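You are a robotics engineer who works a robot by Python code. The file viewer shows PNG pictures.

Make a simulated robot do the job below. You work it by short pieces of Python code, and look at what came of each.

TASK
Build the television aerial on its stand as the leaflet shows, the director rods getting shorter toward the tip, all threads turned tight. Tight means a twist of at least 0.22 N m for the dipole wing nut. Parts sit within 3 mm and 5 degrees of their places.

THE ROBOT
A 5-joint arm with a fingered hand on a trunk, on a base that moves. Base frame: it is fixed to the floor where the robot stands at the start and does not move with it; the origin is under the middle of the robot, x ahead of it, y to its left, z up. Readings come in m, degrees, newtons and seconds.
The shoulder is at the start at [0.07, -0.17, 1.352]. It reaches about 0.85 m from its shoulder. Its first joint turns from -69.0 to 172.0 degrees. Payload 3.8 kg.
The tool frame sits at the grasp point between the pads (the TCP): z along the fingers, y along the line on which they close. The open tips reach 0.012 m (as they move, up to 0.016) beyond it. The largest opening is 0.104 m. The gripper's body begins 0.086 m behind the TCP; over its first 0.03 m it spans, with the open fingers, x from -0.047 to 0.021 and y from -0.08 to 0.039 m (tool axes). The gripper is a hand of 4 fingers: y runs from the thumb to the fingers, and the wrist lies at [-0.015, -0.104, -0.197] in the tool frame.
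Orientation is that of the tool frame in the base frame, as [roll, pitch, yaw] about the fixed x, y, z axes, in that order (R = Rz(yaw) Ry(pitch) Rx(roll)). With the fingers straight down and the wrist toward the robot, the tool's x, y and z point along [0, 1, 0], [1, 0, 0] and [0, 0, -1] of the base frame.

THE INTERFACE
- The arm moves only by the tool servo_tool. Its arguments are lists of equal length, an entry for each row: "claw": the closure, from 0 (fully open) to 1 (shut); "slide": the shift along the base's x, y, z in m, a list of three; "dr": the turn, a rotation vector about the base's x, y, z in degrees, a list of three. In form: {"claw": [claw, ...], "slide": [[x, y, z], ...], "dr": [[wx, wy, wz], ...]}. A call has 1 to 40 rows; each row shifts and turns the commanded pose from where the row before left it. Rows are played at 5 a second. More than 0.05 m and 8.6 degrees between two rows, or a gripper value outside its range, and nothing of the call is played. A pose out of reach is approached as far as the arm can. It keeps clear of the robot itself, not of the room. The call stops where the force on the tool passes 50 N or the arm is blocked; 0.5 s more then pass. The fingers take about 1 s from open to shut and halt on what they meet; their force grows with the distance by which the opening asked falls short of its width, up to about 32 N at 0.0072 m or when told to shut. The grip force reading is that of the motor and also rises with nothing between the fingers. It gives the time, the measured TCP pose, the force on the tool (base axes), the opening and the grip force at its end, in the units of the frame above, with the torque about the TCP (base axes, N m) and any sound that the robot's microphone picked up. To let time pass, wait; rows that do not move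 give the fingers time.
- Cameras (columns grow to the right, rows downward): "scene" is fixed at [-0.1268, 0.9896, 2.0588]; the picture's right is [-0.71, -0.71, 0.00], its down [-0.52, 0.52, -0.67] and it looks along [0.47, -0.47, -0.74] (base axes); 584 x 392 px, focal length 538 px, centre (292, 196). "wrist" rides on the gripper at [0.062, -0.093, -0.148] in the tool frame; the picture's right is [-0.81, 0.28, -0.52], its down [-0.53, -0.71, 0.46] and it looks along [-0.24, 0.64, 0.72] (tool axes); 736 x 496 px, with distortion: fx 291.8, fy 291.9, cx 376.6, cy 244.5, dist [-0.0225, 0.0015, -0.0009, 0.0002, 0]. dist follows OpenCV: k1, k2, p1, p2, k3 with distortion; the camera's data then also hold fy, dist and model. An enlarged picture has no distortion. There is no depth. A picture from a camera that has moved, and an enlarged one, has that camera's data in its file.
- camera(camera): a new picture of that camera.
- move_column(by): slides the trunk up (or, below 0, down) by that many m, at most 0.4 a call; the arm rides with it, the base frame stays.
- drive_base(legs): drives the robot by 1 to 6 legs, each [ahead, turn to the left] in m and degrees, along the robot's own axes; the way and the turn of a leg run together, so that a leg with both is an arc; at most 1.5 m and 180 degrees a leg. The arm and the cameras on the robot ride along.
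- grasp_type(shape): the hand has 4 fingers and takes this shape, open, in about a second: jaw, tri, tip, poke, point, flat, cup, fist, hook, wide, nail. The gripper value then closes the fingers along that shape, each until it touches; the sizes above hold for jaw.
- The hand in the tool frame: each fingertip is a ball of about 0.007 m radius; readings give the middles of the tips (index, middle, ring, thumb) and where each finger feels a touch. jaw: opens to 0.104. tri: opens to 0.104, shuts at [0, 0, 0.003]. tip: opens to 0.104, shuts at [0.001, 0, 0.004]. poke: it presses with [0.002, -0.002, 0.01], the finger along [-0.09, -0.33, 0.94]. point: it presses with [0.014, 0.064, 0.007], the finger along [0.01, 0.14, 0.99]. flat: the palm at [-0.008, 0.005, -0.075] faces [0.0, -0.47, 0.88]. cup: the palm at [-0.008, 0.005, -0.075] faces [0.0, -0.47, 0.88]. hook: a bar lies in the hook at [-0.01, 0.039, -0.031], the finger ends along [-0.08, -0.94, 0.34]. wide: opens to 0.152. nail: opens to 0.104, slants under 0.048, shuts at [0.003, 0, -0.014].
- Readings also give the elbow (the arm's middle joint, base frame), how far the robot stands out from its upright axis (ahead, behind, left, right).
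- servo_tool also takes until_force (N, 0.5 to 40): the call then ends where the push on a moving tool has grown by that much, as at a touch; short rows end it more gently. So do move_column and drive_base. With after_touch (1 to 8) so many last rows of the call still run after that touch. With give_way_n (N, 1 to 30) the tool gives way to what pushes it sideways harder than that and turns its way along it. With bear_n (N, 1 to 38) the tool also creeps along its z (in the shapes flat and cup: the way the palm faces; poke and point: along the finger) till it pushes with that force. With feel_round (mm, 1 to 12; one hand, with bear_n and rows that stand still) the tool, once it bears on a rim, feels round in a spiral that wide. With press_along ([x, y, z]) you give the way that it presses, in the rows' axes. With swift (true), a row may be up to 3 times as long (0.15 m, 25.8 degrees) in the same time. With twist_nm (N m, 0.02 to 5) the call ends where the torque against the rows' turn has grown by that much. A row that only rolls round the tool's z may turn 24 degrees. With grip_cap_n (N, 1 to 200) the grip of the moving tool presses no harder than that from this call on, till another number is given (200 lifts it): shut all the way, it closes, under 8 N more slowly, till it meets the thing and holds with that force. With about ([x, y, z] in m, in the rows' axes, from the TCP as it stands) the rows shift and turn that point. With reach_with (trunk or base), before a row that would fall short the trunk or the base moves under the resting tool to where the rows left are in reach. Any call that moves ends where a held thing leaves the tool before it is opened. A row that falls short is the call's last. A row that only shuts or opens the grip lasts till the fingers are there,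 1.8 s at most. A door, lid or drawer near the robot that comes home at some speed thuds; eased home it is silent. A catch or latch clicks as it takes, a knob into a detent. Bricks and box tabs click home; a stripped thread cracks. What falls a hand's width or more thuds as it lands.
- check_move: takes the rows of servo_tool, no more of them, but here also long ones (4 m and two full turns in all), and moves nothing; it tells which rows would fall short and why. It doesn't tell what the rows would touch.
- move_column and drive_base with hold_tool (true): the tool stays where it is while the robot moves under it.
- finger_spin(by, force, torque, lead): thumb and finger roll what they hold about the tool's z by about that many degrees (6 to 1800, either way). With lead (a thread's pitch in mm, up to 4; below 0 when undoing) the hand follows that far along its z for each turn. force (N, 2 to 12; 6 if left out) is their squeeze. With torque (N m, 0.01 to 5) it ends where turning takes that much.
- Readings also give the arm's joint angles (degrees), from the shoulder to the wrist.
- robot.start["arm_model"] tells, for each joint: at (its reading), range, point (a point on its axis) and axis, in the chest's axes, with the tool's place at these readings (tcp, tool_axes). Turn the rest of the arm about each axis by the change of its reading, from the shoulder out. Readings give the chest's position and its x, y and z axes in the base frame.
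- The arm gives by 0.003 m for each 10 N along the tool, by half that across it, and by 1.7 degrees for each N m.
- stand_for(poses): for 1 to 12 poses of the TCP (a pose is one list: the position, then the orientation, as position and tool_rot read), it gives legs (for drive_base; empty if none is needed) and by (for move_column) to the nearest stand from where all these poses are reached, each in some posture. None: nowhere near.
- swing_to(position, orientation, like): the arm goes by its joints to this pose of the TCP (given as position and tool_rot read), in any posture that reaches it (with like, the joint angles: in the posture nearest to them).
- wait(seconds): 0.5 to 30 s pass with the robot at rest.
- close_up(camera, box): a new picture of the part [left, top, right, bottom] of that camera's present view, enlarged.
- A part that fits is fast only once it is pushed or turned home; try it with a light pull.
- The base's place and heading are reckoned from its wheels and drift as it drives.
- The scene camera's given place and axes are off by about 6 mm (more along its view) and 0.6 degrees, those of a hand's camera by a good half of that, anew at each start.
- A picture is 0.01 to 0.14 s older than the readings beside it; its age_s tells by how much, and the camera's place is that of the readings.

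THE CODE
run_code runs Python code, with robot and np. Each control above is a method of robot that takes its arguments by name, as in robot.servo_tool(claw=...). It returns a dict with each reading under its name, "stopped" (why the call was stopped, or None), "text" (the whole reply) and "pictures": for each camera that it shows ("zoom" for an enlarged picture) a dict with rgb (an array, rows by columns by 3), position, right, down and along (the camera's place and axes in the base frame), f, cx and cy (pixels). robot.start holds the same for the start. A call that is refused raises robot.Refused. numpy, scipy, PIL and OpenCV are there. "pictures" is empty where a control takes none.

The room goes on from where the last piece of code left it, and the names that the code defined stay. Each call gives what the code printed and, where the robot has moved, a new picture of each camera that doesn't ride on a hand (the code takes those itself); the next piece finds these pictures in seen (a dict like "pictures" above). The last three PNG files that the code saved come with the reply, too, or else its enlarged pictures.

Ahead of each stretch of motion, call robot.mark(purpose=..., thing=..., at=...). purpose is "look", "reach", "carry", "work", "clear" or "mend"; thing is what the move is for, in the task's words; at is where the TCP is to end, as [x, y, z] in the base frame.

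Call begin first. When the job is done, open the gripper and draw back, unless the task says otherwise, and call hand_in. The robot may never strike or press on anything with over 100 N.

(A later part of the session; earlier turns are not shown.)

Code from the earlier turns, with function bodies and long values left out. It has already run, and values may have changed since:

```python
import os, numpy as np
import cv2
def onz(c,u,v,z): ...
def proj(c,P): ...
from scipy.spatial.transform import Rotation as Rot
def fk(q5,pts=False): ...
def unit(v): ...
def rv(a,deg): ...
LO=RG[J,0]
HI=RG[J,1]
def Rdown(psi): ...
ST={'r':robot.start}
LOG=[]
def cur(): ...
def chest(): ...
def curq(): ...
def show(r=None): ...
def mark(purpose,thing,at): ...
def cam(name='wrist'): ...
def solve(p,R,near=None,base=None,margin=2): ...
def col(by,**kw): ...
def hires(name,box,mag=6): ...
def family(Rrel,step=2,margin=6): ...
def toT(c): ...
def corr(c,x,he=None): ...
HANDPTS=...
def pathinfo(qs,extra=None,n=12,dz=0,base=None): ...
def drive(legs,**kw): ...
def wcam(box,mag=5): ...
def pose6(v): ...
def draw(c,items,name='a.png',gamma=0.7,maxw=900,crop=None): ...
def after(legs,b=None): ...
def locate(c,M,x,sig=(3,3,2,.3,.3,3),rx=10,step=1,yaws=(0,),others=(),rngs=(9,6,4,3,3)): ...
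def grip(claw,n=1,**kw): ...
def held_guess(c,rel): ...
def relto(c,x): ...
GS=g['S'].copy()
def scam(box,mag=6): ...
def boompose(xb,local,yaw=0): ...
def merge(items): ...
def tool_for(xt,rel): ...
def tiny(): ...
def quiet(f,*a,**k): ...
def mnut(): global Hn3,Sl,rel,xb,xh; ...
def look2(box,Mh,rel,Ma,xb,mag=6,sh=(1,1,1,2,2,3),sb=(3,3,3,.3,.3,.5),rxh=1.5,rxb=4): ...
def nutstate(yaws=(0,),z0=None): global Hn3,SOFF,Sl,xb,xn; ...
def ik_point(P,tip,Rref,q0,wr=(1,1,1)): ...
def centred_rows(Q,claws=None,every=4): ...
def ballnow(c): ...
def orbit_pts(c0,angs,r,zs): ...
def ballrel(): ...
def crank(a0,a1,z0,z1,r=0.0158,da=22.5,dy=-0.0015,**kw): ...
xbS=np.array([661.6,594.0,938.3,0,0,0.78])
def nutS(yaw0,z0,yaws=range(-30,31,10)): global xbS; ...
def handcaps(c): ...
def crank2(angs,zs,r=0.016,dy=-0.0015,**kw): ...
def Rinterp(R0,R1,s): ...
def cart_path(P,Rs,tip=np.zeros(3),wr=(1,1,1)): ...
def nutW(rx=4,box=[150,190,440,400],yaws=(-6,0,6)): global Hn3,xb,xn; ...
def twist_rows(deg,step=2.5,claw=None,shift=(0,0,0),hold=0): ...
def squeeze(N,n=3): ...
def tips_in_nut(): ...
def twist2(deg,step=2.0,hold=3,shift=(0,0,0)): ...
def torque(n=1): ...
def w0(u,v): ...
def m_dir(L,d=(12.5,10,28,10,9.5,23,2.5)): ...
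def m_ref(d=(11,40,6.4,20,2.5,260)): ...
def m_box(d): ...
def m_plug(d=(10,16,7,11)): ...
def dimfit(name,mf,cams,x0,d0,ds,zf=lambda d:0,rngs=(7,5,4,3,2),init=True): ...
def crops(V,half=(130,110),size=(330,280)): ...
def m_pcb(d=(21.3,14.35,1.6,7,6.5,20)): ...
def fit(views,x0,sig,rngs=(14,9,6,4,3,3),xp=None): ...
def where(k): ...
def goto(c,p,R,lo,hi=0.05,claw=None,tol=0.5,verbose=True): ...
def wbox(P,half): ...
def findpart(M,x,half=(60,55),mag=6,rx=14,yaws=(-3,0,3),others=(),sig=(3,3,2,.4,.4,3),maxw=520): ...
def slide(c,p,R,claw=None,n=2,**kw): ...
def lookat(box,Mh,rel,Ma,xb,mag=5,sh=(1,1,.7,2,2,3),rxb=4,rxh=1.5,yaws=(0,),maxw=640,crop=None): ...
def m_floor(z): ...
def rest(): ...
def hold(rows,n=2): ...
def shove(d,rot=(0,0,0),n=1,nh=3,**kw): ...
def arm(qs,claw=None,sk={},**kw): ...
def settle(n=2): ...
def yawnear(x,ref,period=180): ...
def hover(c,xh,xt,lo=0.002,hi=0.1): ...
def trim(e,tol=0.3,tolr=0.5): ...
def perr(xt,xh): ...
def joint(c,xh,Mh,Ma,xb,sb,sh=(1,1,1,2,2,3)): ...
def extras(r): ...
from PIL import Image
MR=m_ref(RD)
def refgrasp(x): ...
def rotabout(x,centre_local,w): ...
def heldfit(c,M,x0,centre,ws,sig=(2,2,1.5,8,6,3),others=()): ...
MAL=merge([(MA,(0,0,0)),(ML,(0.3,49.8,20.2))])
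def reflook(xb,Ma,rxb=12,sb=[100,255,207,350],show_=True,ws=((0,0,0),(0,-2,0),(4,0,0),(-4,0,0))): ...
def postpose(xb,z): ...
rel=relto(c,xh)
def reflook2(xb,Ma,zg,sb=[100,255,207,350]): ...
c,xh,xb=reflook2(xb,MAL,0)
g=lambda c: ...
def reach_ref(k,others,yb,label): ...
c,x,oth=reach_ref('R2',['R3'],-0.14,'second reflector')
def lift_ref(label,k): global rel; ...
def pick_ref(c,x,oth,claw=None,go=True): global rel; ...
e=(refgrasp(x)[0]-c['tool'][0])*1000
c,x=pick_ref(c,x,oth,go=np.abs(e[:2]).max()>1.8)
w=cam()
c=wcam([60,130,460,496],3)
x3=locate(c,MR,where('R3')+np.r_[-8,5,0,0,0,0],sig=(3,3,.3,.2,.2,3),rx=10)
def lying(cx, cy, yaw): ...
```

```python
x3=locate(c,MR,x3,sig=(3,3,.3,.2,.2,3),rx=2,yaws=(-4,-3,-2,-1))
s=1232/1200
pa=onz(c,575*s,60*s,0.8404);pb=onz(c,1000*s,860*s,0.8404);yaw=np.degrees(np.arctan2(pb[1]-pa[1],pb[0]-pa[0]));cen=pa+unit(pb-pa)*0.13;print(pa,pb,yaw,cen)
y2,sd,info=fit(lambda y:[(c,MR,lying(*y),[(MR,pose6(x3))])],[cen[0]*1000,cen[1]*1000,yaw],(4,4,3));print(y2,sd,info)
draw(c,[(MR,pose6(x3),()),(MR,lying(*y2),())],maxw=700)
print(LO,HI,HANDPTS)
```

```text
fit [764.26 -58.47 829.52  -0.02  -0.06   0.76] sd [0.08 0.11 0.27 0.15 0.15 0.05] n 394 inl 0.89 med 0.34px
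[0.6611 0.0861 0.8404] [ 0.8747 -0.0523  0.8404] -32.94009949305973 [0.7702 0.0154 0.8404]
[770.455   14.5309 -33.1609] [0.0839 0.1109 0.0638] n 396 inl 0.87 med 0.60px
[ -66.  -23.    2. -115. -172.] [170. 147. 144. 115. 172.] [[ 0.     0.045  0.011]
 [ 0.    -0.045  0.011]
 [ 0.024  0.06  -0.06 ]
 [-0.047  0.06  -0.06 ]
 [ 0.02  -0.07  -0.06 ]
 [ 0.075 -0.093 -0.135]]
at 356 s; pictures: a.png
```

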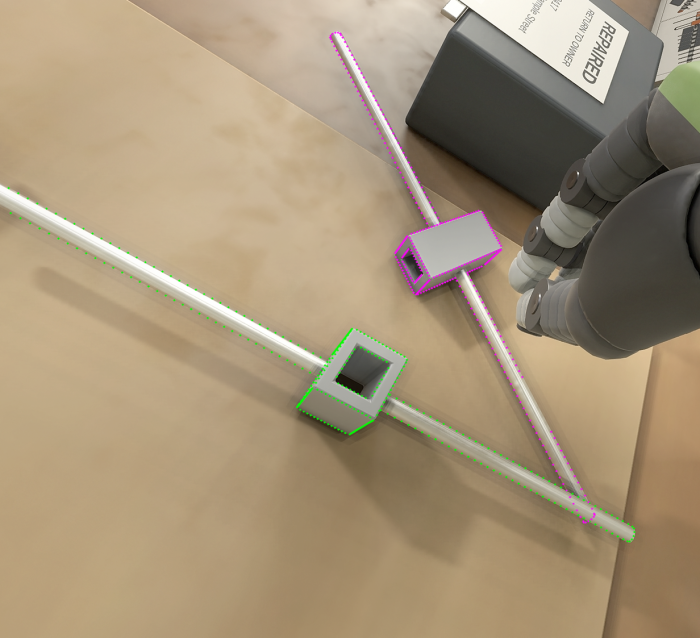

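```python
def lean(psi,al):  # wrist leans toward tool -x for al>0
    R=Rdown(psi);return R@rv([0,1,0],al)
print(lean(90,30)[:,2])
for al in(30,25,-35,-45):
    R=lean(90.8,al);pp=np.array([0.7643,-0.0585,0.8595])-R[:,2]*0.0036
    print('al',al,'pick here',[(round(z,3),q.round(0)) for z,q,E in solve(pp,R,near=curq())[:2]])
    for yb in(-0.29,-0.2,-0.05):
        print('   yb',yb,[(round(z,3),q.round(0)) for z,q,E in solve(pp,R,near=curq(),base=(0.15,yb,91))[:2]])
    R=lean(92.4,al);pt=boompose(xb,(0,122,190+30))[:3]/1000-R[:,2]*0.0036
    for yb in(0.15,0.19,0.25,0.3):
        print('   place yb',yb,[(round(z,3),q.round(0)) for z,q,E in solve(pt,R,near=curq(),base=(0.145,yb,91))[:2]])
```

```text
[-0.5    0.    -0.866]
al 30 pick here [(np.float64(1.264), array([-58.,  68.,  29.,  86.,  86.]))]
   yb -0.29 [(np.float64(1.239), array([-53.,  81.,  42.,  72.,  99.]))]
   yb -0.2 [(np.float64(1.264), array([-56.,  73.,  36.,  78.,  91.]))]
   yb -0.05 [(np.float64(1.23), array([-61.,  64.,  17.,  99.,  81.]))]
   place yb 0.15 []
   place yb 0.19 [(np.float64(1.275), array([-35., 118.,  58.,  60., 139.])), (np.float64(1.153), array([-30., 126.,  46.,  74., 148.]))]
   place yb 0.25 [(np.float64(1.432), array([-43., 105.,  70.,  46., 124.])), (np.float64(1.012), array([-25., 132.,  26.,  98., 155.]))]
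   place yb 0.3 [(np.float64(1.499), array([-46.,  97.,  72.,  42., 115.])), (np.float64(0.963), array([-24., 134.,  15., 110., 157.]))]
al 25 pick here [(np.float64(1.296), array([-59.,  67.,  34.,  77.,  82.]))]
   yb -0.29 [(np.float64(1.268), array([-54.,  80.,  47.,  63.,  95.]))]
   yb -0.2 [(np.float64(1.293), array([-57.,  72.,  41.,  70.,  87.]))]
   yb -0.05 [(np.float64(1.27), array([-61.,  62.,  23.,  90.,  76.]))]
   place yb 0.15 []
   place yb 0.19 [(np.float64(1.343), array([-40., 116.,  65.,  49., 133.])), (np.float64(1.088), array([-31., 132.,  36.,  82., 150.]))]
   place yb 0.25 [(np.float64(1.458), array([-45., 105.,  73.,  39., 120.])), (np.float64(0.993), array([-28., 135.,  18., 102., 154.]))]
   place yb 0.3 [(np.float64(1.519), array([-48.,  97.,  76.,  35., 112.]))]
al -35 pick here []
   yb -0.29 []
   yb -0.2 []
   yb -0.05 []
   place yb 0.15 [(np.float64(1.664), array([ 17.,  29.,  64., -41., -12.]))]
   place yb 0.19 [(np.float64(1.678), array([  8.,  31.,  71., -41.,  -7.]))]
   place yb 0.25 [(np.float64(1.676), array([ -4.,  36.,  84., -43.,   2.]))]
   place yb 0.3 [(np.float64(1.538), array([-57., 110., 115., -53.,  88.])), (np.float64(1.651), array([-17.,  44.,  97., -46.,  13.]))]
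al -45 pick here []
   yb -0.29 []
   yb -0.2 []
   yb -0.05 []
   place yb 0.15 [(np.float64(1.478), array([ 18.,  37.,  95., -70., -15.])), (np.float64(1.118), array([  70.,   35.,   92., -111.,  -45.]))]
   place yb 0.19 [(np.float64(1.51), array([  8.,  41., 100., -68.,  -7.]))]
   place yb 0.25 [(np.float64(1.53), array([ -7.,  49., 109., -66.,   5.]))]
   place yb 0.3 []
at 356 s; pictures: none, as the robot has not moved
```

```python
Sc=corr(toT(cam('scene')),GS)
for z in(1.2,1.3,1.4,1.5,1.6): print(z,onz(Sc,0,157,z).round(3),onz(Sc,222,0,z).round(3))
print('leaflet top',[onz(Sc,u,v,z).round(3) for u,v in((47,214),(167,120)) for z in(1.05,1.1,1.15)])
AL=28
def armpts(q,base,cz):
    C=rv([0,0,1],base[2]);c0=np.array([base[0],base[1],cz]);p,R=fk(q);p=C@p+c0;R=C@R
    W=p+R@np.array([-0.015,-0.104,-0.197]);F=family(np.array(C.T@R),margin=0);E=F[np.abs(F[:,:5]-q).sum(1).argmin(),8:11]
    return p,R,W,C@E+c0
s=cam('scene');im=s['rgb'].copy()
R=lean(92.4,AL);pt=boompose(xb,(0,122,190+28))[:3]/1000-R[:,2]*0.0036
for (p,R,base) in((pt,R,(0.145,0.24,91)),(np.array([0.766,-0.0585,0.86]),lean(90.8,AL),(0.153,-0.137,91.9))):
    z,q,E=solve(p,R,near=curq(),base=base)[0]
    for dz in((0,-0.15) if base[1]>0 else (0,0.17)):
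        p_,R_,W,E=armpts(q,base,z+dz);print(round(z+dz,3),q.round(0),'tcp',p_.round(3),'W',W.round(3),'E',E.round(3))
        for a,b in((p_,W),(W,E)): cv2.line(im,tuple(int(v) for v in proj(Sc,a)),tuple(int(v) for v in proj(Sc,b)),(255,0,255),2)
Image.fromarray(im).save('a.png')
```

```text
1.2 [1.096 0.639 1.2  ] [ 1.141 -0.202  1.2  ]
1.3 [0.973 0.68  1.3  ] [ 1.013 -0.062  1.3  ]
1.4 [0.85  0.722 1.4  ] [0.885 0.078 1.4  ]
1.5 [0.727 0.763 1.5  ] [0.757 0.217 1.5  ]
1.6 [0.604 0.804 1.6  ] [0.628 0.357 1.6  ]
leaflet top [array([1.014, 0.635, 1.05 ]), array([0.966, 0.653, 1.1  ]), array([0.918, 0.67 , 1.15 ]), array([1.021, 0.21 , 1.05 ]), array([0.972, 0.249, 1.1  ]), array([0.924, 0.288, 1.15 ])]
1.425 [-43. 106.  70.  44. 124.] tcp [0.643 0.719 1.16 ] W [0.753 0.62  1.327] E [0.638 0.404 1.473]
1.275 [-43. 106.  70.  44. 124.] tcp [0.643 0.719 1.01 ] W [0.753 0.62  1.177] E [0.638 0.404 1.323]
1.278 [-59.  67.  32.  82.  84.] tcp [ 0.766 -0.058  0.86 ] W [ 0.873 -0.161  1.027] E [ 0.634 -0.152  1.183]
1.448 [-59.  67.  32.  82.  84.] tcp [ 0.766 -0.058  1.03 ] W [ 0.873 -0.161  1.197] E [ 0.634 -0.152  1.353]
at 356 s; pictures: a.png
```

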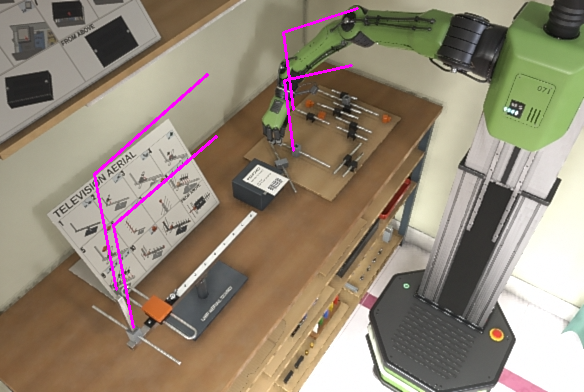

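```python
def blockgrasp(x,al=AL,zc=28):
    x=x.copy();x[2]=829.5;x[3:5]=0;P_,R_=pose6(x);R=lean(90+x[5],al);return P_+R_@[0,0,zc/1000]-R[:,2]*0.0036,R
def shelfm(qs,base=None,cz=None,n=10):
    c0,C=chest()
    if base is None: base=(c0[0],c0[1],np.degrees(np.arctan2(C[1,0],C[0,0])))
    cz=c0[2] if cz is None else cz;m=[]
    Q=np.array(qs);d=np.r_[0,np.cumsum(np.linalg.norm(np.diff(Q,axis=0),axis=1))]
    for s in np.linspace(0,d[-1],n):
        q=np.array([np.interp(s,d,Q[:,k]) for k in range(5)]);p,R,W,E=armpts(q,base,cz)
        m.append(min((0.985-(P[2]-1.3)*1.25-P[0])*0.625 for P in(W,E)))
    return round(min(m),3)
pp,Rp=blockgrasp(x3);mark('reach','third reflector',pp)
z,q,E=solve(pp,Rp,near=curq())[0];pathinfo([curq(),q],n=5);print(shelfm([curq(),q]))
arm([q],claw=0.67);show()
col(0.905-cur()[0][2]);show()
oth=[(MR,lying(*y2))]
c,x3=findpart(MR,x3,half=(100,90),mag=5,rx=4,others=oth,sig=(3,3,.3,.2,.2,3),maxw=800)
```

```text
q[-54.  64.  45.  47.  63.] tcp [ 0.803 -0.018  0.901] tilt 1 psi 93 handmin 0.890
q[-55.  65.  41.  56.  69.] tcp [ 0.794 -0.027  0.921] tilt 7 psi 92 handmin 0.909
q[-56.  66.  38.  64.  74.] tcp [ 0.785 -0.037  0.944] tilt 14 psi 92 handmin 0.932
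q[-57.  67.  34.  73.  79.] tcp [ 0.776 -0.047  0.969] tilt 21 psi 91 handmin 0.958
q[-59.  67.  31.  82.  84.] tcp [ 0.766 -0.058  0.997] tilt 28 psi 91 handmin 0.987
0.175
t357.4 tcp [ 0.7657 -0.058   0.999 ] psi 90.75 z-axis [-0.4694 -0.0048 -0.8829] q [-58.4  67.5  30.4  82.7  84.3] base [ 0.153 -0.137 91.9  ] chestz 1.4124 F [-0.3 -0.7  0.1] gap 0.0333 grip 0.1 model err [-0.3 -0.5  0.4] STOP: None
t359.1 tcp [ 0.7655 -0.0596  0.9051] psi 90.65 z-axis [-0.4679 -0.004  -0.8838] q [-58.4  67.4  30.8  82.2  84.2] base [ 0.153 -0.137 91.9  ] chestz 1.3203 F [0.4 0.6 0. ] gap 0.0339 grip 0.0 model err [0.2 0.5 0.3] STOP: None
fit [762.61 -60.28 829.52  -0.02  -0.06   0.73] sd [0.21 0.23 0.3  0.2  0.2  0.25] n 60 inl 1.00 med 0.08px
at 359 s; pictures: scene, a.png
```

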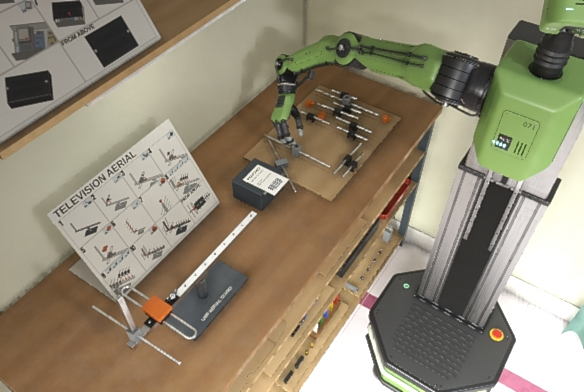

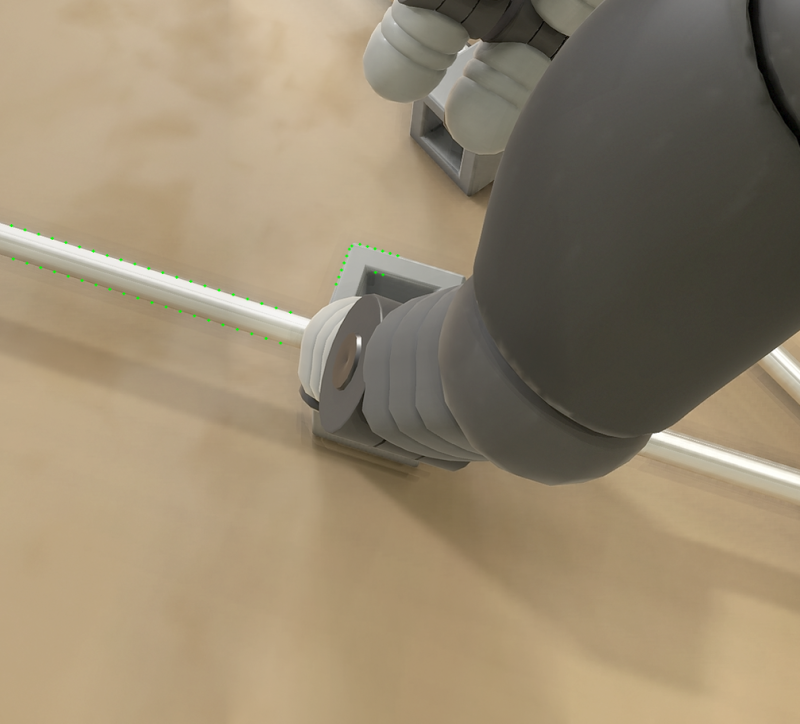

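```python
pp,Rp=blockgrasp(x3);print(((pp-c['tool'][0])*1000).round(1))
col(pp[2]-c['tool'][0][2]);settle();show()
c,x3=findpart(MR,x3,half=(110,90),mag=5,rx=2,others=oth,sig=(2,2,.3,.2,.2,2),maxw=700)
e=(blockgrasp(x3)[0]-c['tool'][0])*1000;print(e.round(1))
assert abs(e[0])<2 and abs(e[1])<3 and abs(e[2])<3
rel=relto(c,x3)
r=grip(1.0,grip_cap_n=14);show();extras(r)
assert sum(t is not None for t in LOG[-1].get('touch',[]))>=3
mark('carry','third reflector',tool_for(boompose(xb,(0,122,40)),rel)[0])
r=col(0.08);show();extras(r)
c=wcam([60,170,480,420],3)
xh=heldfit(c,MR,held_guess(c,rel),(0,0,28),[(0,0,0),(0,-2,0),(0,2,0)],sig=(1.5,1,1,3,3,3));draw(c,[(MR,pose6(xh),())],maxw=1000,name='b.png')
```

```text
[ -1.4  -2.5 -44.1]
t360.7 tcp [ 0.7663 -0.0588  0.8612] psi 90.75 z-axis [-0.4694 -0.0048 -0.8829] q [-58.4  67.4  30.7  82.4  84.2] base [ 0.153 -0.137 91.9  ] chestz 1.2752 F [ 0.6 -0.3  0.6] gap 0.0339 grip 0.1 model err [-0.6 -0.8 -0.5] STOP: None
fit [763.86 -59.82 829.42  -0.05  -0.05   0.65] sd [0.14 0.22 0.27 0.19 0.19 0.2 ] n 153 inl 0.97 med 0.18px
[-1.1 -2.3  0.3]
t362.4 tcp [ 0.7664 -0.0586  0.861 ] psi 90.75 z-axis [-0.4694 -0.0048 -0.8829] q [-58.4  67.4  30.7  82.4  84.2] base [ 0.153 -0.137 91.9  ] chestz 1.2752 F [ 0.4  0.1 -0.2] gap 0.017 grip 13.8 model err [-0.6 -1.  -0.4] STOP: None
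['mean force: [0.14, 0.13, 0.08]', 'ft_torque: [0.02, -0.03, 0.02]', 'touch: [[0.0089, 0.0097, 0.0037], [-0.008, 0.0096, 0.0039], -, [0.0005, -0.0118, 0.0029]]', "joints allow a turn about the tool's z of: [0.0, 0.0]"]
t363.9 tcp [ 0.7659 -0.0583  0.9399] psi 90.75 z-axis [-0.4694 -0.0048 -0.8829] q [-58.4  67.4  30.8  82.3  84.2] base [ 0.153 -0.137 91.9  ] chestz 1.3545 F [ 0.1 -0.1  0. ] gap 0.0173 grip 14.5 model err [-0.8 -0.2 -0.5] STOP: None
['ft_torque: [0.01, 0.01, 0.01]', 'touch: [[0.009, 0.0093, 0.0049], [-0.0082, 0.0095, 0.004], -, [-0.0005, -0.0121, 0.0031]]']
held [763.62 -57.6  909.67  -1.31   0.3   -0.22] [0.25 0.58 0.61 0.67 0.27 0.18] n 200 inl 0.93 med 0.16px
at 364 s; pictures: scene, a.png, b.png
```

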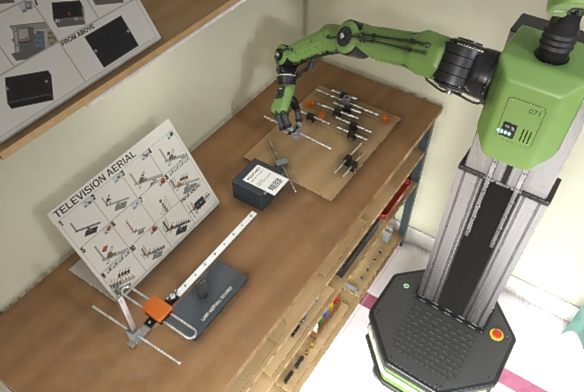

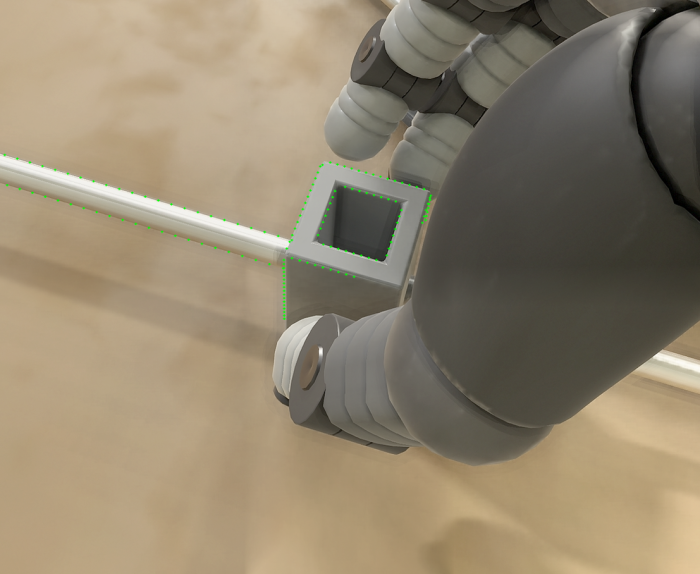

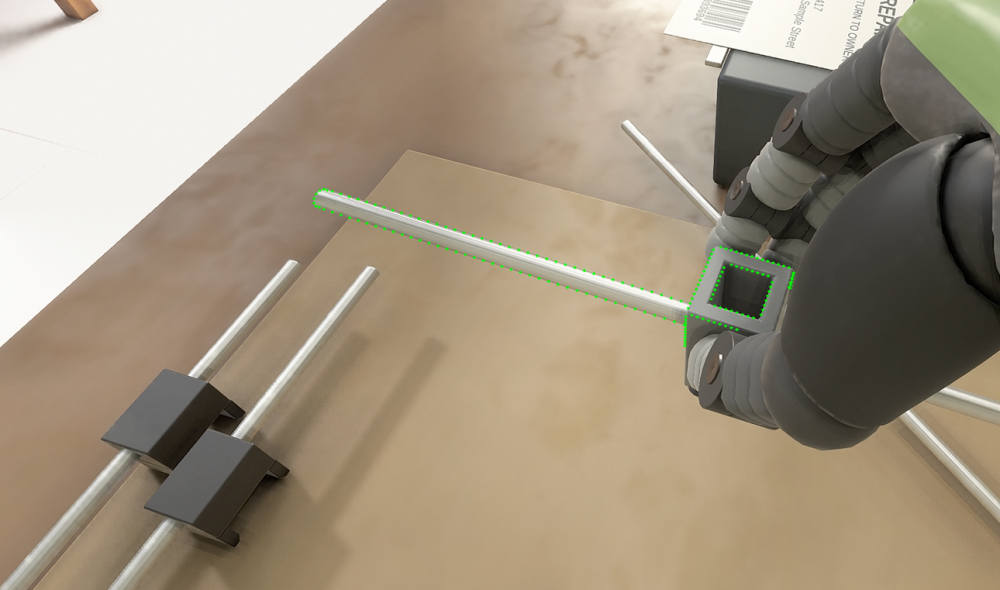

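```python
rel=relto(c,xh)
xt=boompose(xb,(0,122,192));pt,Rt=tool_for(xt,rel)
D=0.245-chest()[0][1];b=after([(D,0)]);z,q,E=solve(pt,Rt,near=curq(),base=b)[0];print(b,z,q)
RPTS=np.array([rel[0]+rel[1]@np.array(v) for v in[(0.13,0,0.02),(-0.13,0,0.02),(0,0,0)]])
pathinfo([curq(),q],extra=RPTS,n=6,dz=z-chest()[0][2]);m=shelfm([curq(),q],cz=z);print('shelf',m)
assert m>0.075 and z<1.48
col(z-chest()[0][2]);arm([q]);show();extras(ST['r'])
```

```text
[ 0.1372  0.2448 91.8325] 1.433899390550926 [-42.7179 103.9068  67.8181  45.6304 121.2459]
q[-58.  67.  31.  82.  84.] tcp [ 0.765 -0.059  1.019] tilt 28 psi 91 handmin 1.009 part z 0.988 maxX 0.892
q[-55.  75.  38.  75.  92.] tcp [0.766 0.036 1.032] tilt 29 psi 92 handmin 1.022 part z 1.001 maxX 0.893
q[-52.  82.  46.  68.  99.] tcp [0.755 0.126 1.055] tilt 29 psi 92 handmin 1.044 part z 1.024 maxX 0.882
q[-49.  89.  53.  60. 106.] tcp [0.732 0.208 1.086] tilt 29 psi 93 handmin 1.075 part z 1.055 maxX 0.858
q[-46.  97.  60.  53. 114.] tcp [0.698 0.279 1.122] tilt 28 psi 93 handmin 1.111 part z 1.091 maxX 0.825
q[-43. 104.  68.  46. 121.] tcp [0.656 0.338 1.162] tilt 28 psi 93 handmin 1.151 part z 1.131 maxX 0.783
shelf 0.079
t369.2 tcp [0.6562 0.3378 1.1613] psi 93.35 z-axis [-0.4622 -0.0078 -0.8867] q [-42.9 104.   67.8  45.7 121.3] base [ 0.153 -0.137 91.9  ] chestz 1.4337 F [ 0.1 -0.1  0. ] gap 0.0173 grip 13.9 model err [ 0.3  0.  -0.5] STOP: None
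['ft_torque: [-0.03, 0.01, -0.03]', 'touch: [[0.008, 0.011, 0.0035], [-0.0075, 0.0104, 0.0043], -, [-0.0001, -0.0118, 0.0031]]', "joints allow a turn about the tool's z of: [0.0, 0.0]"]
at 369 s; pictures: scene
```

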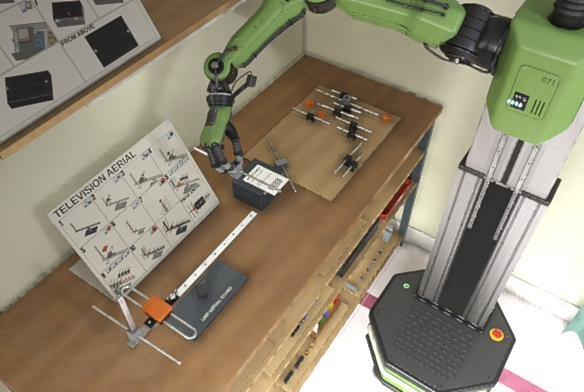

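```python
def m_stack(n,base):
    return merge([(base,(0,0,0))]+[(MR,(0,122,40*k)) for k in range(n)])
def reflook(xb,Ma,rxb=12,sb=[100,255,207,360],show_=True,box=[150,170,440,496],centre=(0,0,28),ws=((0,0,0),),sig=(1,1,.8,2,2,2)):
    c=wcam(box,4)
    xh=heldfit(c,MR,held_guess(c,rel),centre,ws,sig=sig)
    x0=xb.copy();x0[2]=937.6;x0[3:5]=0
    xb=locate(c,Ma,x0,sig=(3,3,.3,.3,.3,.7),rx=rxb,step=1.5 if rxb>6 else 1,others=[(MR,pose6(xh))],rngs=(12,9,7,5,4,3,3))
    x,Sl,info=joint(c,xh,MR,Ma,xb,sb,sh=(1.5,1.5,1.5,3,2,2));print('joint',x.round(2),info)
    if show_:
        draw(c,[(Ma,pose6(xb),[(MR,pose6(x))]),(MR,pose6(x),())],name='a.png',maxw=800)
        draw(Sl,[(Ma,pose6(xb),[(MR,pose6(x))]),(MR,pose6(x),())],name='b.png')
    P_,R_=pose6(xb);e=np.r_[R_.T@(x[:3]-xb[:3])-[0,122,172.5],Rot.from_matrix(R_.T@pose6(x)[1]).as_euler('xyz',degrees=True)]
    print('block rel post top',e.round(2));return c,x,xb
MS=m_stack(1,MAL)
drive([(D+0.006,0)]);settle();show()
c,xh,xb=reflook(xb,MS)
```

```text
t372.3 tcp [0.6406 0.712  1.1593] psi 93.80 z-axis [-0.4636 -0.0129 -0.886 ] q [-42.9 103.9  67.8  45.7 121.3] base [ 0.134  0.233 92.3  ] chestz 1.4329 F [ 0.5 -0.6 -0.3] gap 0.0173 grip 14.3 model err [-0.9 -0.5  0.5] STOP: None
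held [ 638.14  711.54 1129.33   -0.01    0.18    2.85] [0.21 0.49 0.49 0.53 0.21 0.15] n 199 inl 0.95 med 0.30px
fit [639.15 600.64 937.78   0.27   0.1    3.08] sd [0.09 0.09 0.28 0.17 0.12 0.04] n 944 inl 0.78 med 0.85px
joint [ 638.27  712.24 1129.2     0.81   -0.04    2.81] n 453 inl 0.87 med 0.54px
block rel post top [ 4.78 -9.61 18.4   0.54 -0.14 -0.28]
at 372 s; pictures: scene, a.png, b.png
```

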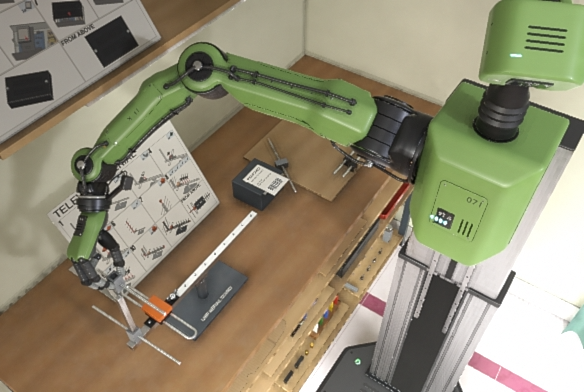

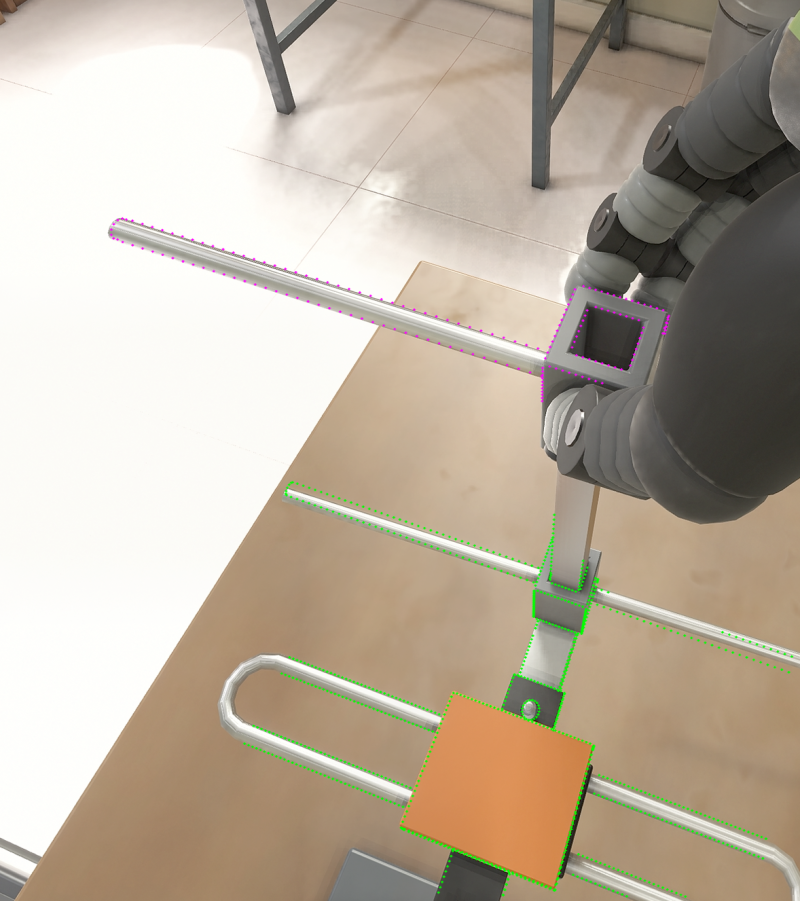

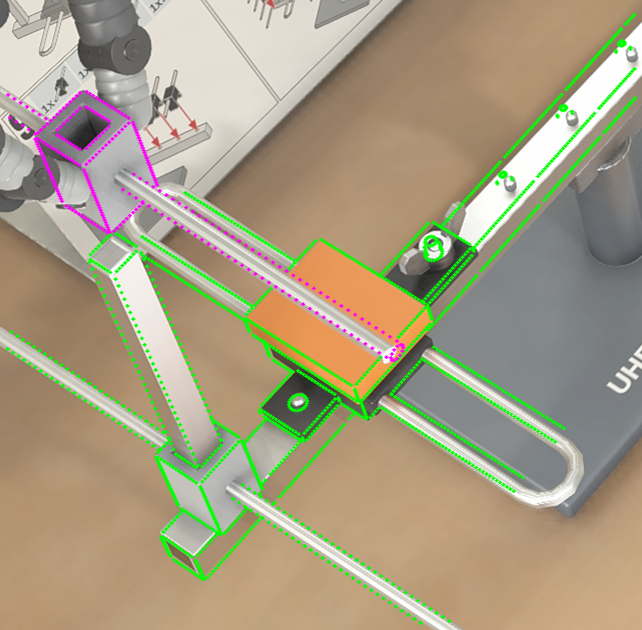

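```python
Sx=scam([85,200,265,370],6)
def movecam(c,xfrom,xto):
    P0_,R0_=pose6(xfrom);P1_,R1_=pose6(xto);D=R1_@R0_.T;c=dict(c)
    c['position']=P1_+D@(c['position']-P0_)
    for k in('right','down','along'): c[k]=D@c[k]
    return c
xhS=held_guess(dict(tool=pose6(xbS)),(pose6(xb)[1].T@(xh[:3]-xb[:3])/1000,pose6(xb)[1].T@pose6(xh)[1]))
xs=locate(Sx,MAL,xbS,sig=(3,3,.5,.5,.5,1),rx=3,others=[(MR,pose6(xhS)),(MR,pose6(boompose(xbS,(0,122,0))))],rngs=(6,4,3,3,2))
draw(Sx,[(MAL,pose6(xs),[(MR,pose6(xhS))])],maxw=1100)
```

```text
fit [660.62 594.11 938.02  -0.05   0.02   0.97] sd [0.25 0.17 0.44 0.05 0.08 0.03] n 2001 inl 0.96 med 0.36px
at 372 s; pictures: a.png
```

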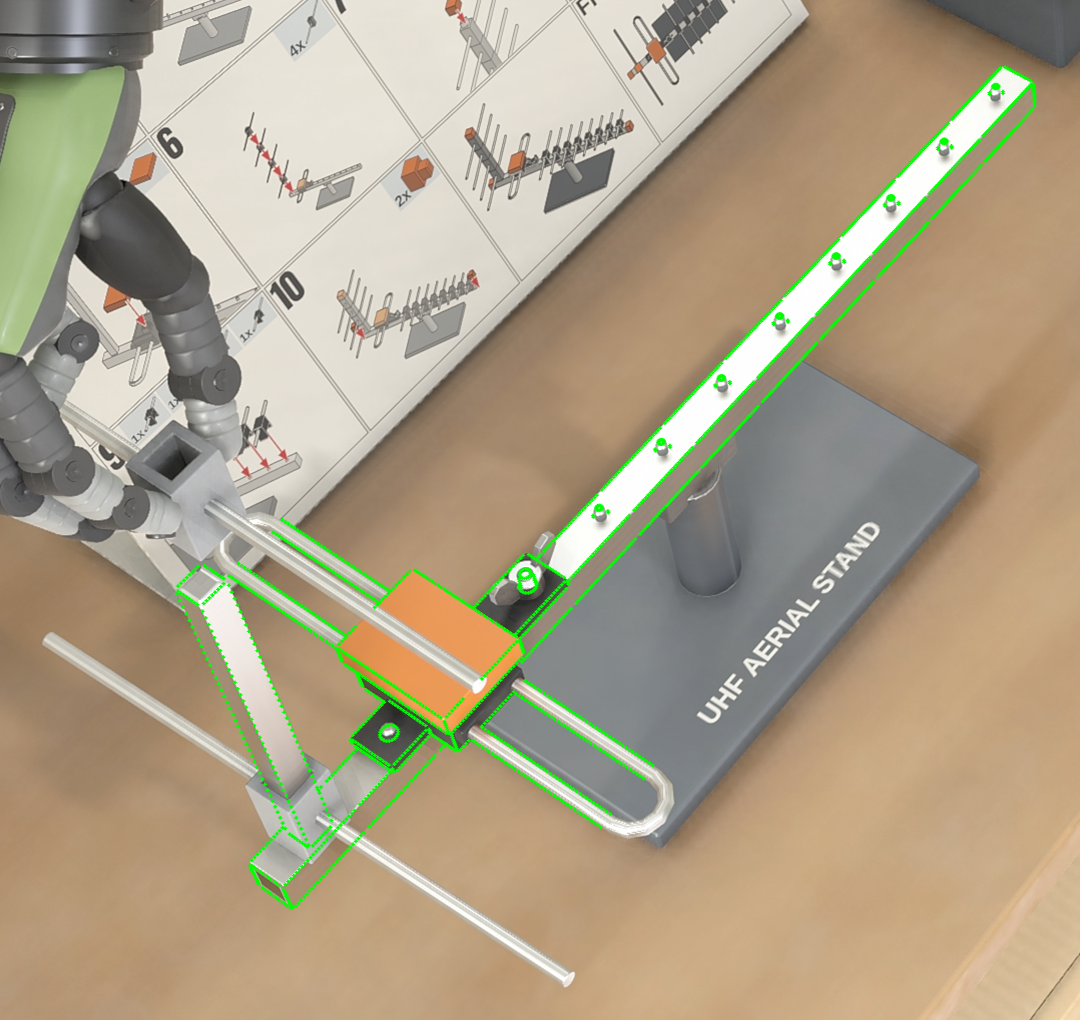

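```python
xbS=xs.copy()
def inS(xh,xb):
    Pb,Rb=pose6(xb);Ph,Rh=pose6(xh);Ps,Rs=pose6(xbS);D=Rs@Rb.T;return Ps+D@(Ph-Pb),D@Rh
def inB(xh,xb):
    P_,R_=pose6(xb);return np.r_[R_.T@(xh[:3]-xb[:3]),Rot.from_matrix(R_.T@pose6(xh)[1]).as_euler('xyz',degrees=True)]
def joint2(c,xh,Mh,Ma,xb,sb,sh=(1,1,1,2,2,3),xhp=None,zb=937.6,Sx=None,rngs=(6,4,3,2)):
    Sx=scam(sb) if Sx is None else Sx
    def views(x):
        b,h=x[:6],x[6:]
        return [(c,Ma,pose6(b),[(Mh,pose6(h))]),(c,Mh,pose6(h),[(Ma,pose6(b))]),(Sx,Mh,inS(h,b),[(Ma,pose6(xbS))])]
    xp=np.r_[xb,xh if xhp is None else xhp];xp[2]=zb;xp[3:5]=0
    x,sd,info=fit(views,np.r_[xb,xh],np.r_[3,3,.6,.3,.3,1,sh],rngs=rngs,xp=xp);print('joint',x.round(2),'sd',sd[6:].round(2),info)
    return x[6:],x[:6],Sx
def look2(Mh,Ma,xb,box,sb,rxb=12,show_=True,sig=(1,1,.8,2,2,2),mag=4,centre=(0,0,0),ws=((0,0,0),),yaws=(0,),maxw=700,rxh=0):
    c=wcam(box,mag);xg=held_guess(c,rel)
    xh=locate(c,Mh,xg,sig=sig,rx=rxh,step=.5) if rxh else heldfit(c,Mh,xg,centre,ws,sig=sig)
    x0=xb.copy();x0[2]=937.6;x0[3:5]=0
    xb=locate(c,Ma,x0,sig=(3,3,.3,.3,.3,.7),rx=rxb,step=1.5 if rxb>6 else 1,yaws=yaws,others=[(Mh,pose6(xh))],rngs=(12,9,7,5,4,3,3))
    xh,xb,Sx=joint2(c,xh,Mh,Ma,xb,sb,sh=np.array(sig)*1.5,xhp=xg)
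    if show_:
        draw(c,[(Ma,pose6(xb),[(Mh,pose6(xh))]),(Mh,pose6(xh),())],name='a.png',maxw=maxw)
        draw(Sx,[(Ma,pose6(xbS),[(Mh,inS(xh,xb))]),(Mh,inS(xh,xb),())],name='b.png')
    print('in boom frame',inB(xh,xb).round(2));return c,xh,xb
RB=[150,170,440,496];RS=[100,255,207,360]
c,xh,xb=look2(MR,MS,xb,RB,RS,rxb=3,show_=False);rel=relto(c,xh)
hover(c,xh,postpose(xb,176.5));show()
c,xh,xb=look2(MR,MS,xb,RB,RS,rxb=3);rel=relto(c,xh)
```

```text
held [ 638.14  711.54 1129.33   -0.01    0.18    2.85] [0.21 0.49 0.49 0.53 0.21 0.15] n 201 inl 0.96 med 0.31px
fit [639.17 600.64 937.78   0.27   0.1    3.09] sd [0.09 0.09 0.28 0.17 0.12 0.04] n 942 inl 0.78 med 0.85px
joint [ 639.17  600.61  938.19    0.08   -0.03    3.04  638.    711.46 1129.58    0.13    0.48    2.99] sd [0.15 0.34 0.42 0.33 0.17 0.09] n 1390 inl 0.90 med 0.67px
in boom frame [  4.81 111.03 191.23   0.05   0.52  -0.05]
goto d [ -5.7  10.8 -14.7] rot [ 0.04 -0.5   0.05] dz 10.4 pre 0.0 resid 0.00 q [-42. 106.  68.  45. 123.] every row is in reach
t374.7 tcp [0.6344 0.7222 1.1446] psi 93.82 z-axis [-0.4578 -0.0071 -0.889 ] q [-42.2 105.3  68.3  44.9 122.5] base [ 0.134  0.233 92.3  ] chestz 1.4078 F [-0.7 -0.5  0. ] gap 0.0173 grip 14.6 model err [1.8 0.5 0.1] STOP: None
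held [ 634.78  722.37 1114.4     0.21   -0.23    2.84] [0.21 0.49 0.48 0.53 0.21 0.15] n 201 inl 0.92 med 0.34px
fit [640.15 600.7  937.73   0.29   0.15   3.12] sd [0.1  0.09 0.28 0.17 0.1  0.05] n 799 inl 0.78 med 0.79px
joint [ 640.1   600.58  938.39    0.02    0.08    3.05  634.63  722.13 1114.67    0.13    0.07    2.98] sd [0.14 0.33 0.41 0.31 0.17 0.09] n 1248 inl 0.89 med 0.63px
in boom frame [  0.76 121.74 176.24   0.11  -0.01  -0.07]
at 375 s; pictures: scene, a.png, b.png
```

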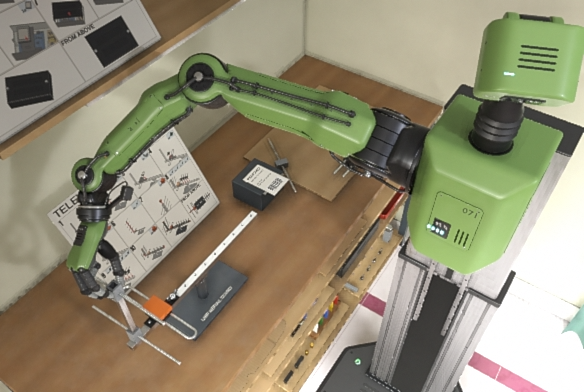

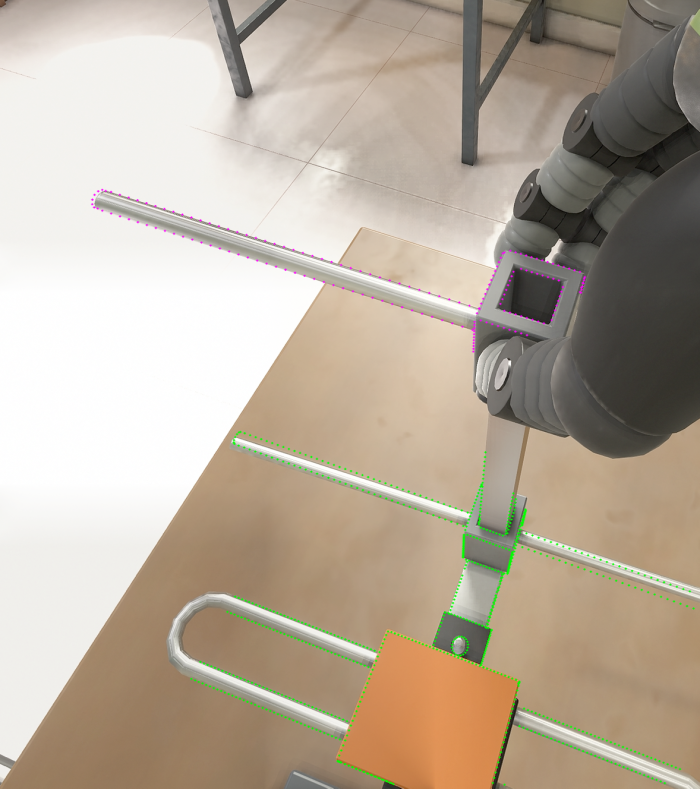

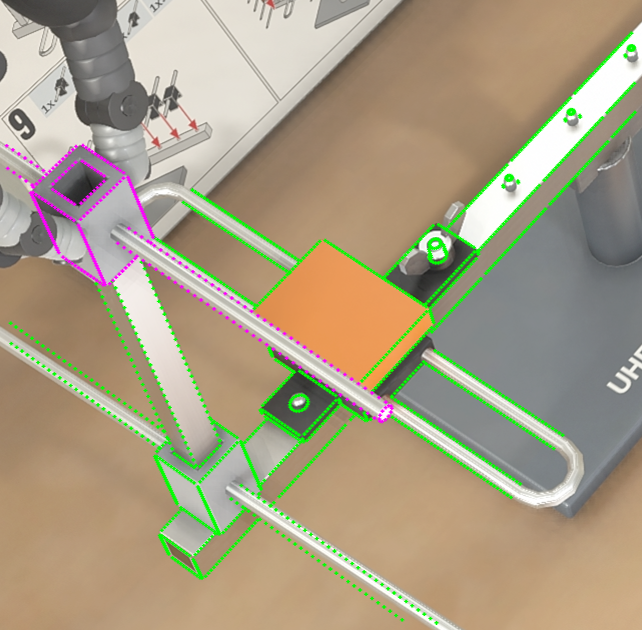

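```python
mark('work','third reflector',tool_for(boompose(xb,(0,122,40)),rel)[0])
z0=cur()[0][2]
r=col(-0.139,until_force=4);show();extras(r);print('went',z0-cur()[0][2])
c,xh,xb=look2(MR,MS,xb,RB,RS,rxb=3)
```

```text
t383.5 tcp [0.6343 0.7237 1.0097] psi 93.76 z-axis [-0.4542 -0.0131 -0.8908] q [-42.5 105.7  68.4  44.8 122.8] base [ 0.134  0.233 92.3  ] chestz 1.2730 F [ 0.1  0.3 -0.2] gap 0.0167 grip 14.4 model err [ 0.2 -1.1 -0.2] STOP: the force on the tool changed by as much as was asked; the commanded pose is now the measured one
['ft_torque: [0.05, -0.02, -0.01]', 'touch: [[0.0075, 0.0107, 0.0039], [-0.008, 0.0104, 0.0042], -, [0.0, -0.0126, 0.0032]]']
went 0.13490000000000002
held [633.24 722.91 978.32  -1.15   0.18   4.07] [0.23 0.52 0.56 0.67 0.23 0.14] n 169 inl 0.92 med 0.47px
fit [638.73 601.33 937.78   0.11   0.27   2.93] sd [0.06 0.07 0.22 0.13 0.04 0.03] n 600 inl 0.90 med 0.48px
joint [638.74 601.27 938.17  -0.06   0.23   2.91 633.55 722.7  979.22  -0.77  -0.03   4.05] sd [0.13 0.21 0.27 0.34 0.15 0.08] n 1004 inl 0.94 med 0.44px
in boom frame [  0.82 121.49  41.18  -0.72  -0.27   1.14]
at 384 s; pictures: scene, a.png, b.png
```

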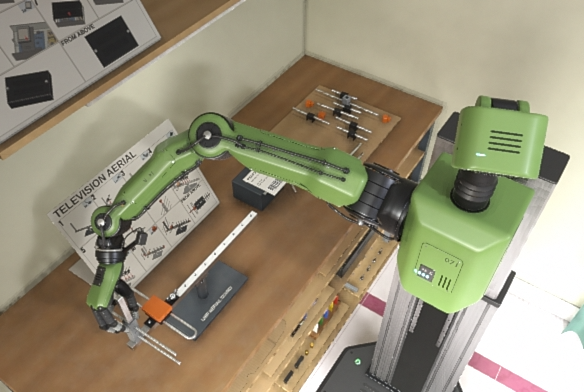

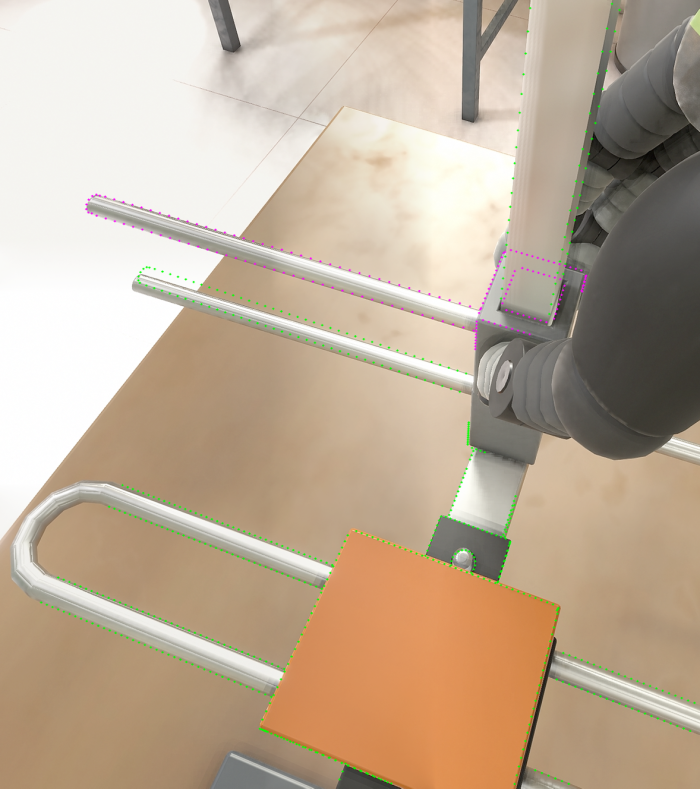

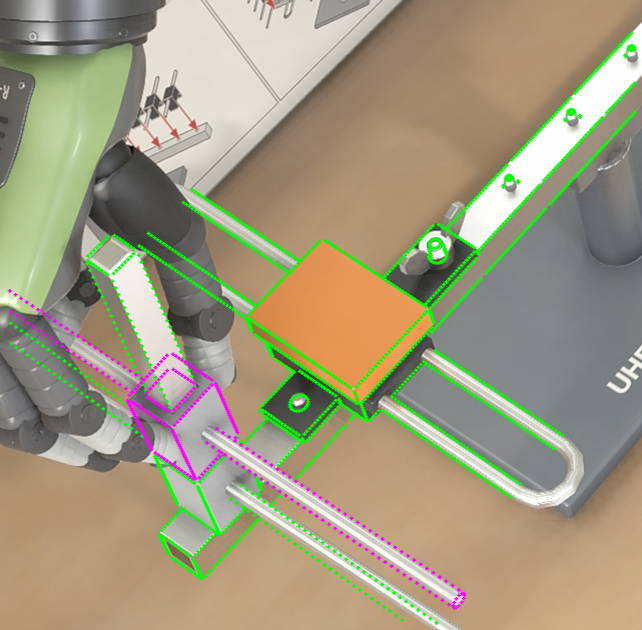

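```python
r=col(-0.007);show();extras(r)
c,xh,xb=look2(MR,MS,xb,RB,RS,rxb=3,sig=(1,1,3,2,2,2))
```

```text
t384.3 tcp [0.6348 0.723  1.0055] psi 93.82 z-axis [-0.4529 -0.0094 -0.8915] q [-42.4 105.8  68.2  45.  122.9] base [ 0.134  0.233 92.3  ] chestz 1.2665 F [-0.6 -1.7  7.4] gap 0.0175 grip 13.9 model err [ 0.8 -0.3 -0.3] STOP: None
['ft_torque: [-0.03, 0.02, 0.04]', 'touch: [[0.0075, 0.0099, 0.0046], [-0.0078, 0.0099, 0.0046], -, [0.0014, -0.0118, 0.002]]']
held [633.79 723.04 977.79   0.05  -0.18   2.74] [0.28 0.59 0.68 0.67 0.3  0.21] n 171 inl 0.92 med 0.54px
fit [639.16 600.55 938.02   0.16   0.31   2.81] sd [0.07 0.07 0.22 0.13 0.04 0.04] n 610 inl 0.84 med 0.67px
joint [639.23 600.47 938.39  -0.03   0.29   2.85 633.82 722.34 978.88  -0.     0.14   2.62] sd [0.11 0.22 0.25 0.34 0.13 0.08] n 1055 inl 0.94 med 0.40px
in boom frame [  0.46 121.96  40.57   0.03  -0.15  -0.24]
at 384 s; pictures: scene, a.png, b.png
```

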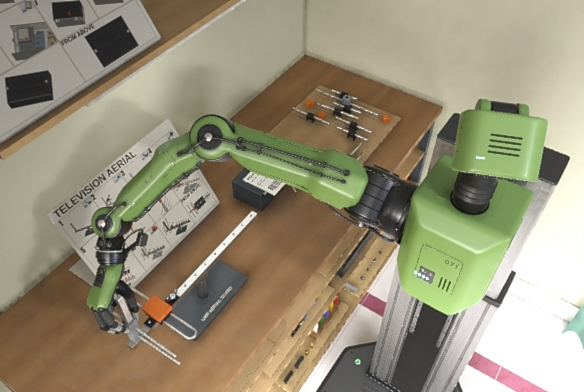

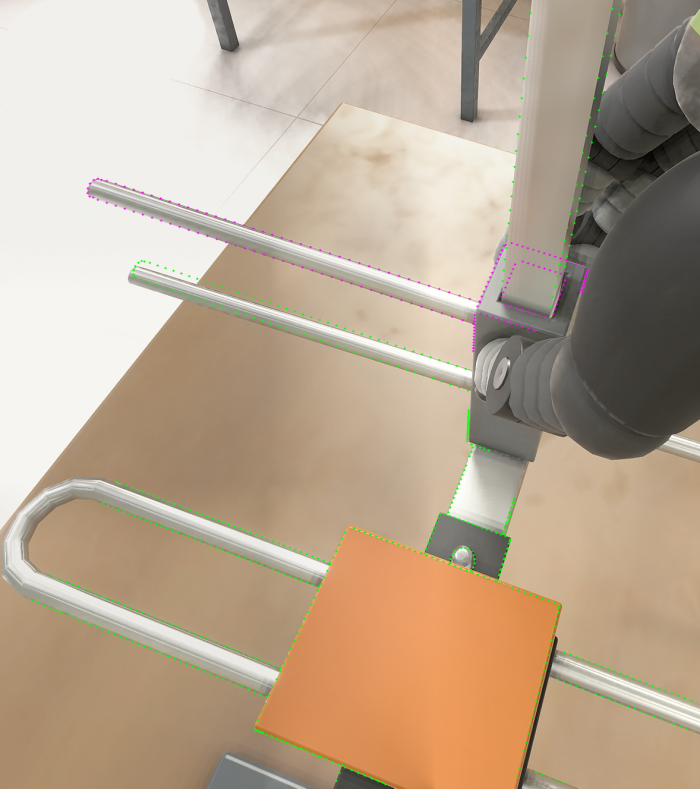

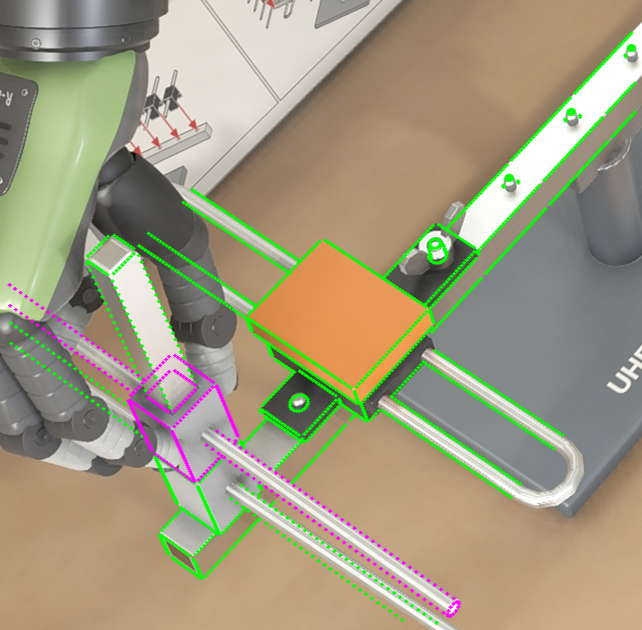

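```python
grip(1.0,grip_cap_n=22)
r=col(-0.006);show();extras(r)
Sx=hires('scene',[100,275,197,375],6);Image.fromarray((255*(Sx['rgb']/255.)**0.7).astype(np.uint8)).save('b.png')
```

```text
t385.6 tcp [0.6345 0.7236 1.0035] psi 93.92 z-axis [-0.4514 -0.0101 -0.8923] q [-42.2 106.1  67.8  45.4 123.1] base [ 0.134  0.233 92.3  ] chestz 1.2582 F [-0.7 -1.  16.1] gap 0.0168 grip 21.8 model err [ 0.4  0.2 -1.7] STOP: None
['ft_torque: [0.0, 0.03, 0.01]', 'touch: [[0.0083, 0.0095, 0.0044], [-0.0074, 0.0087, 0.0023], -, [0.0008, -0.0119, 0.0034]]']
at 386 s; pictures: scene, b.png
```

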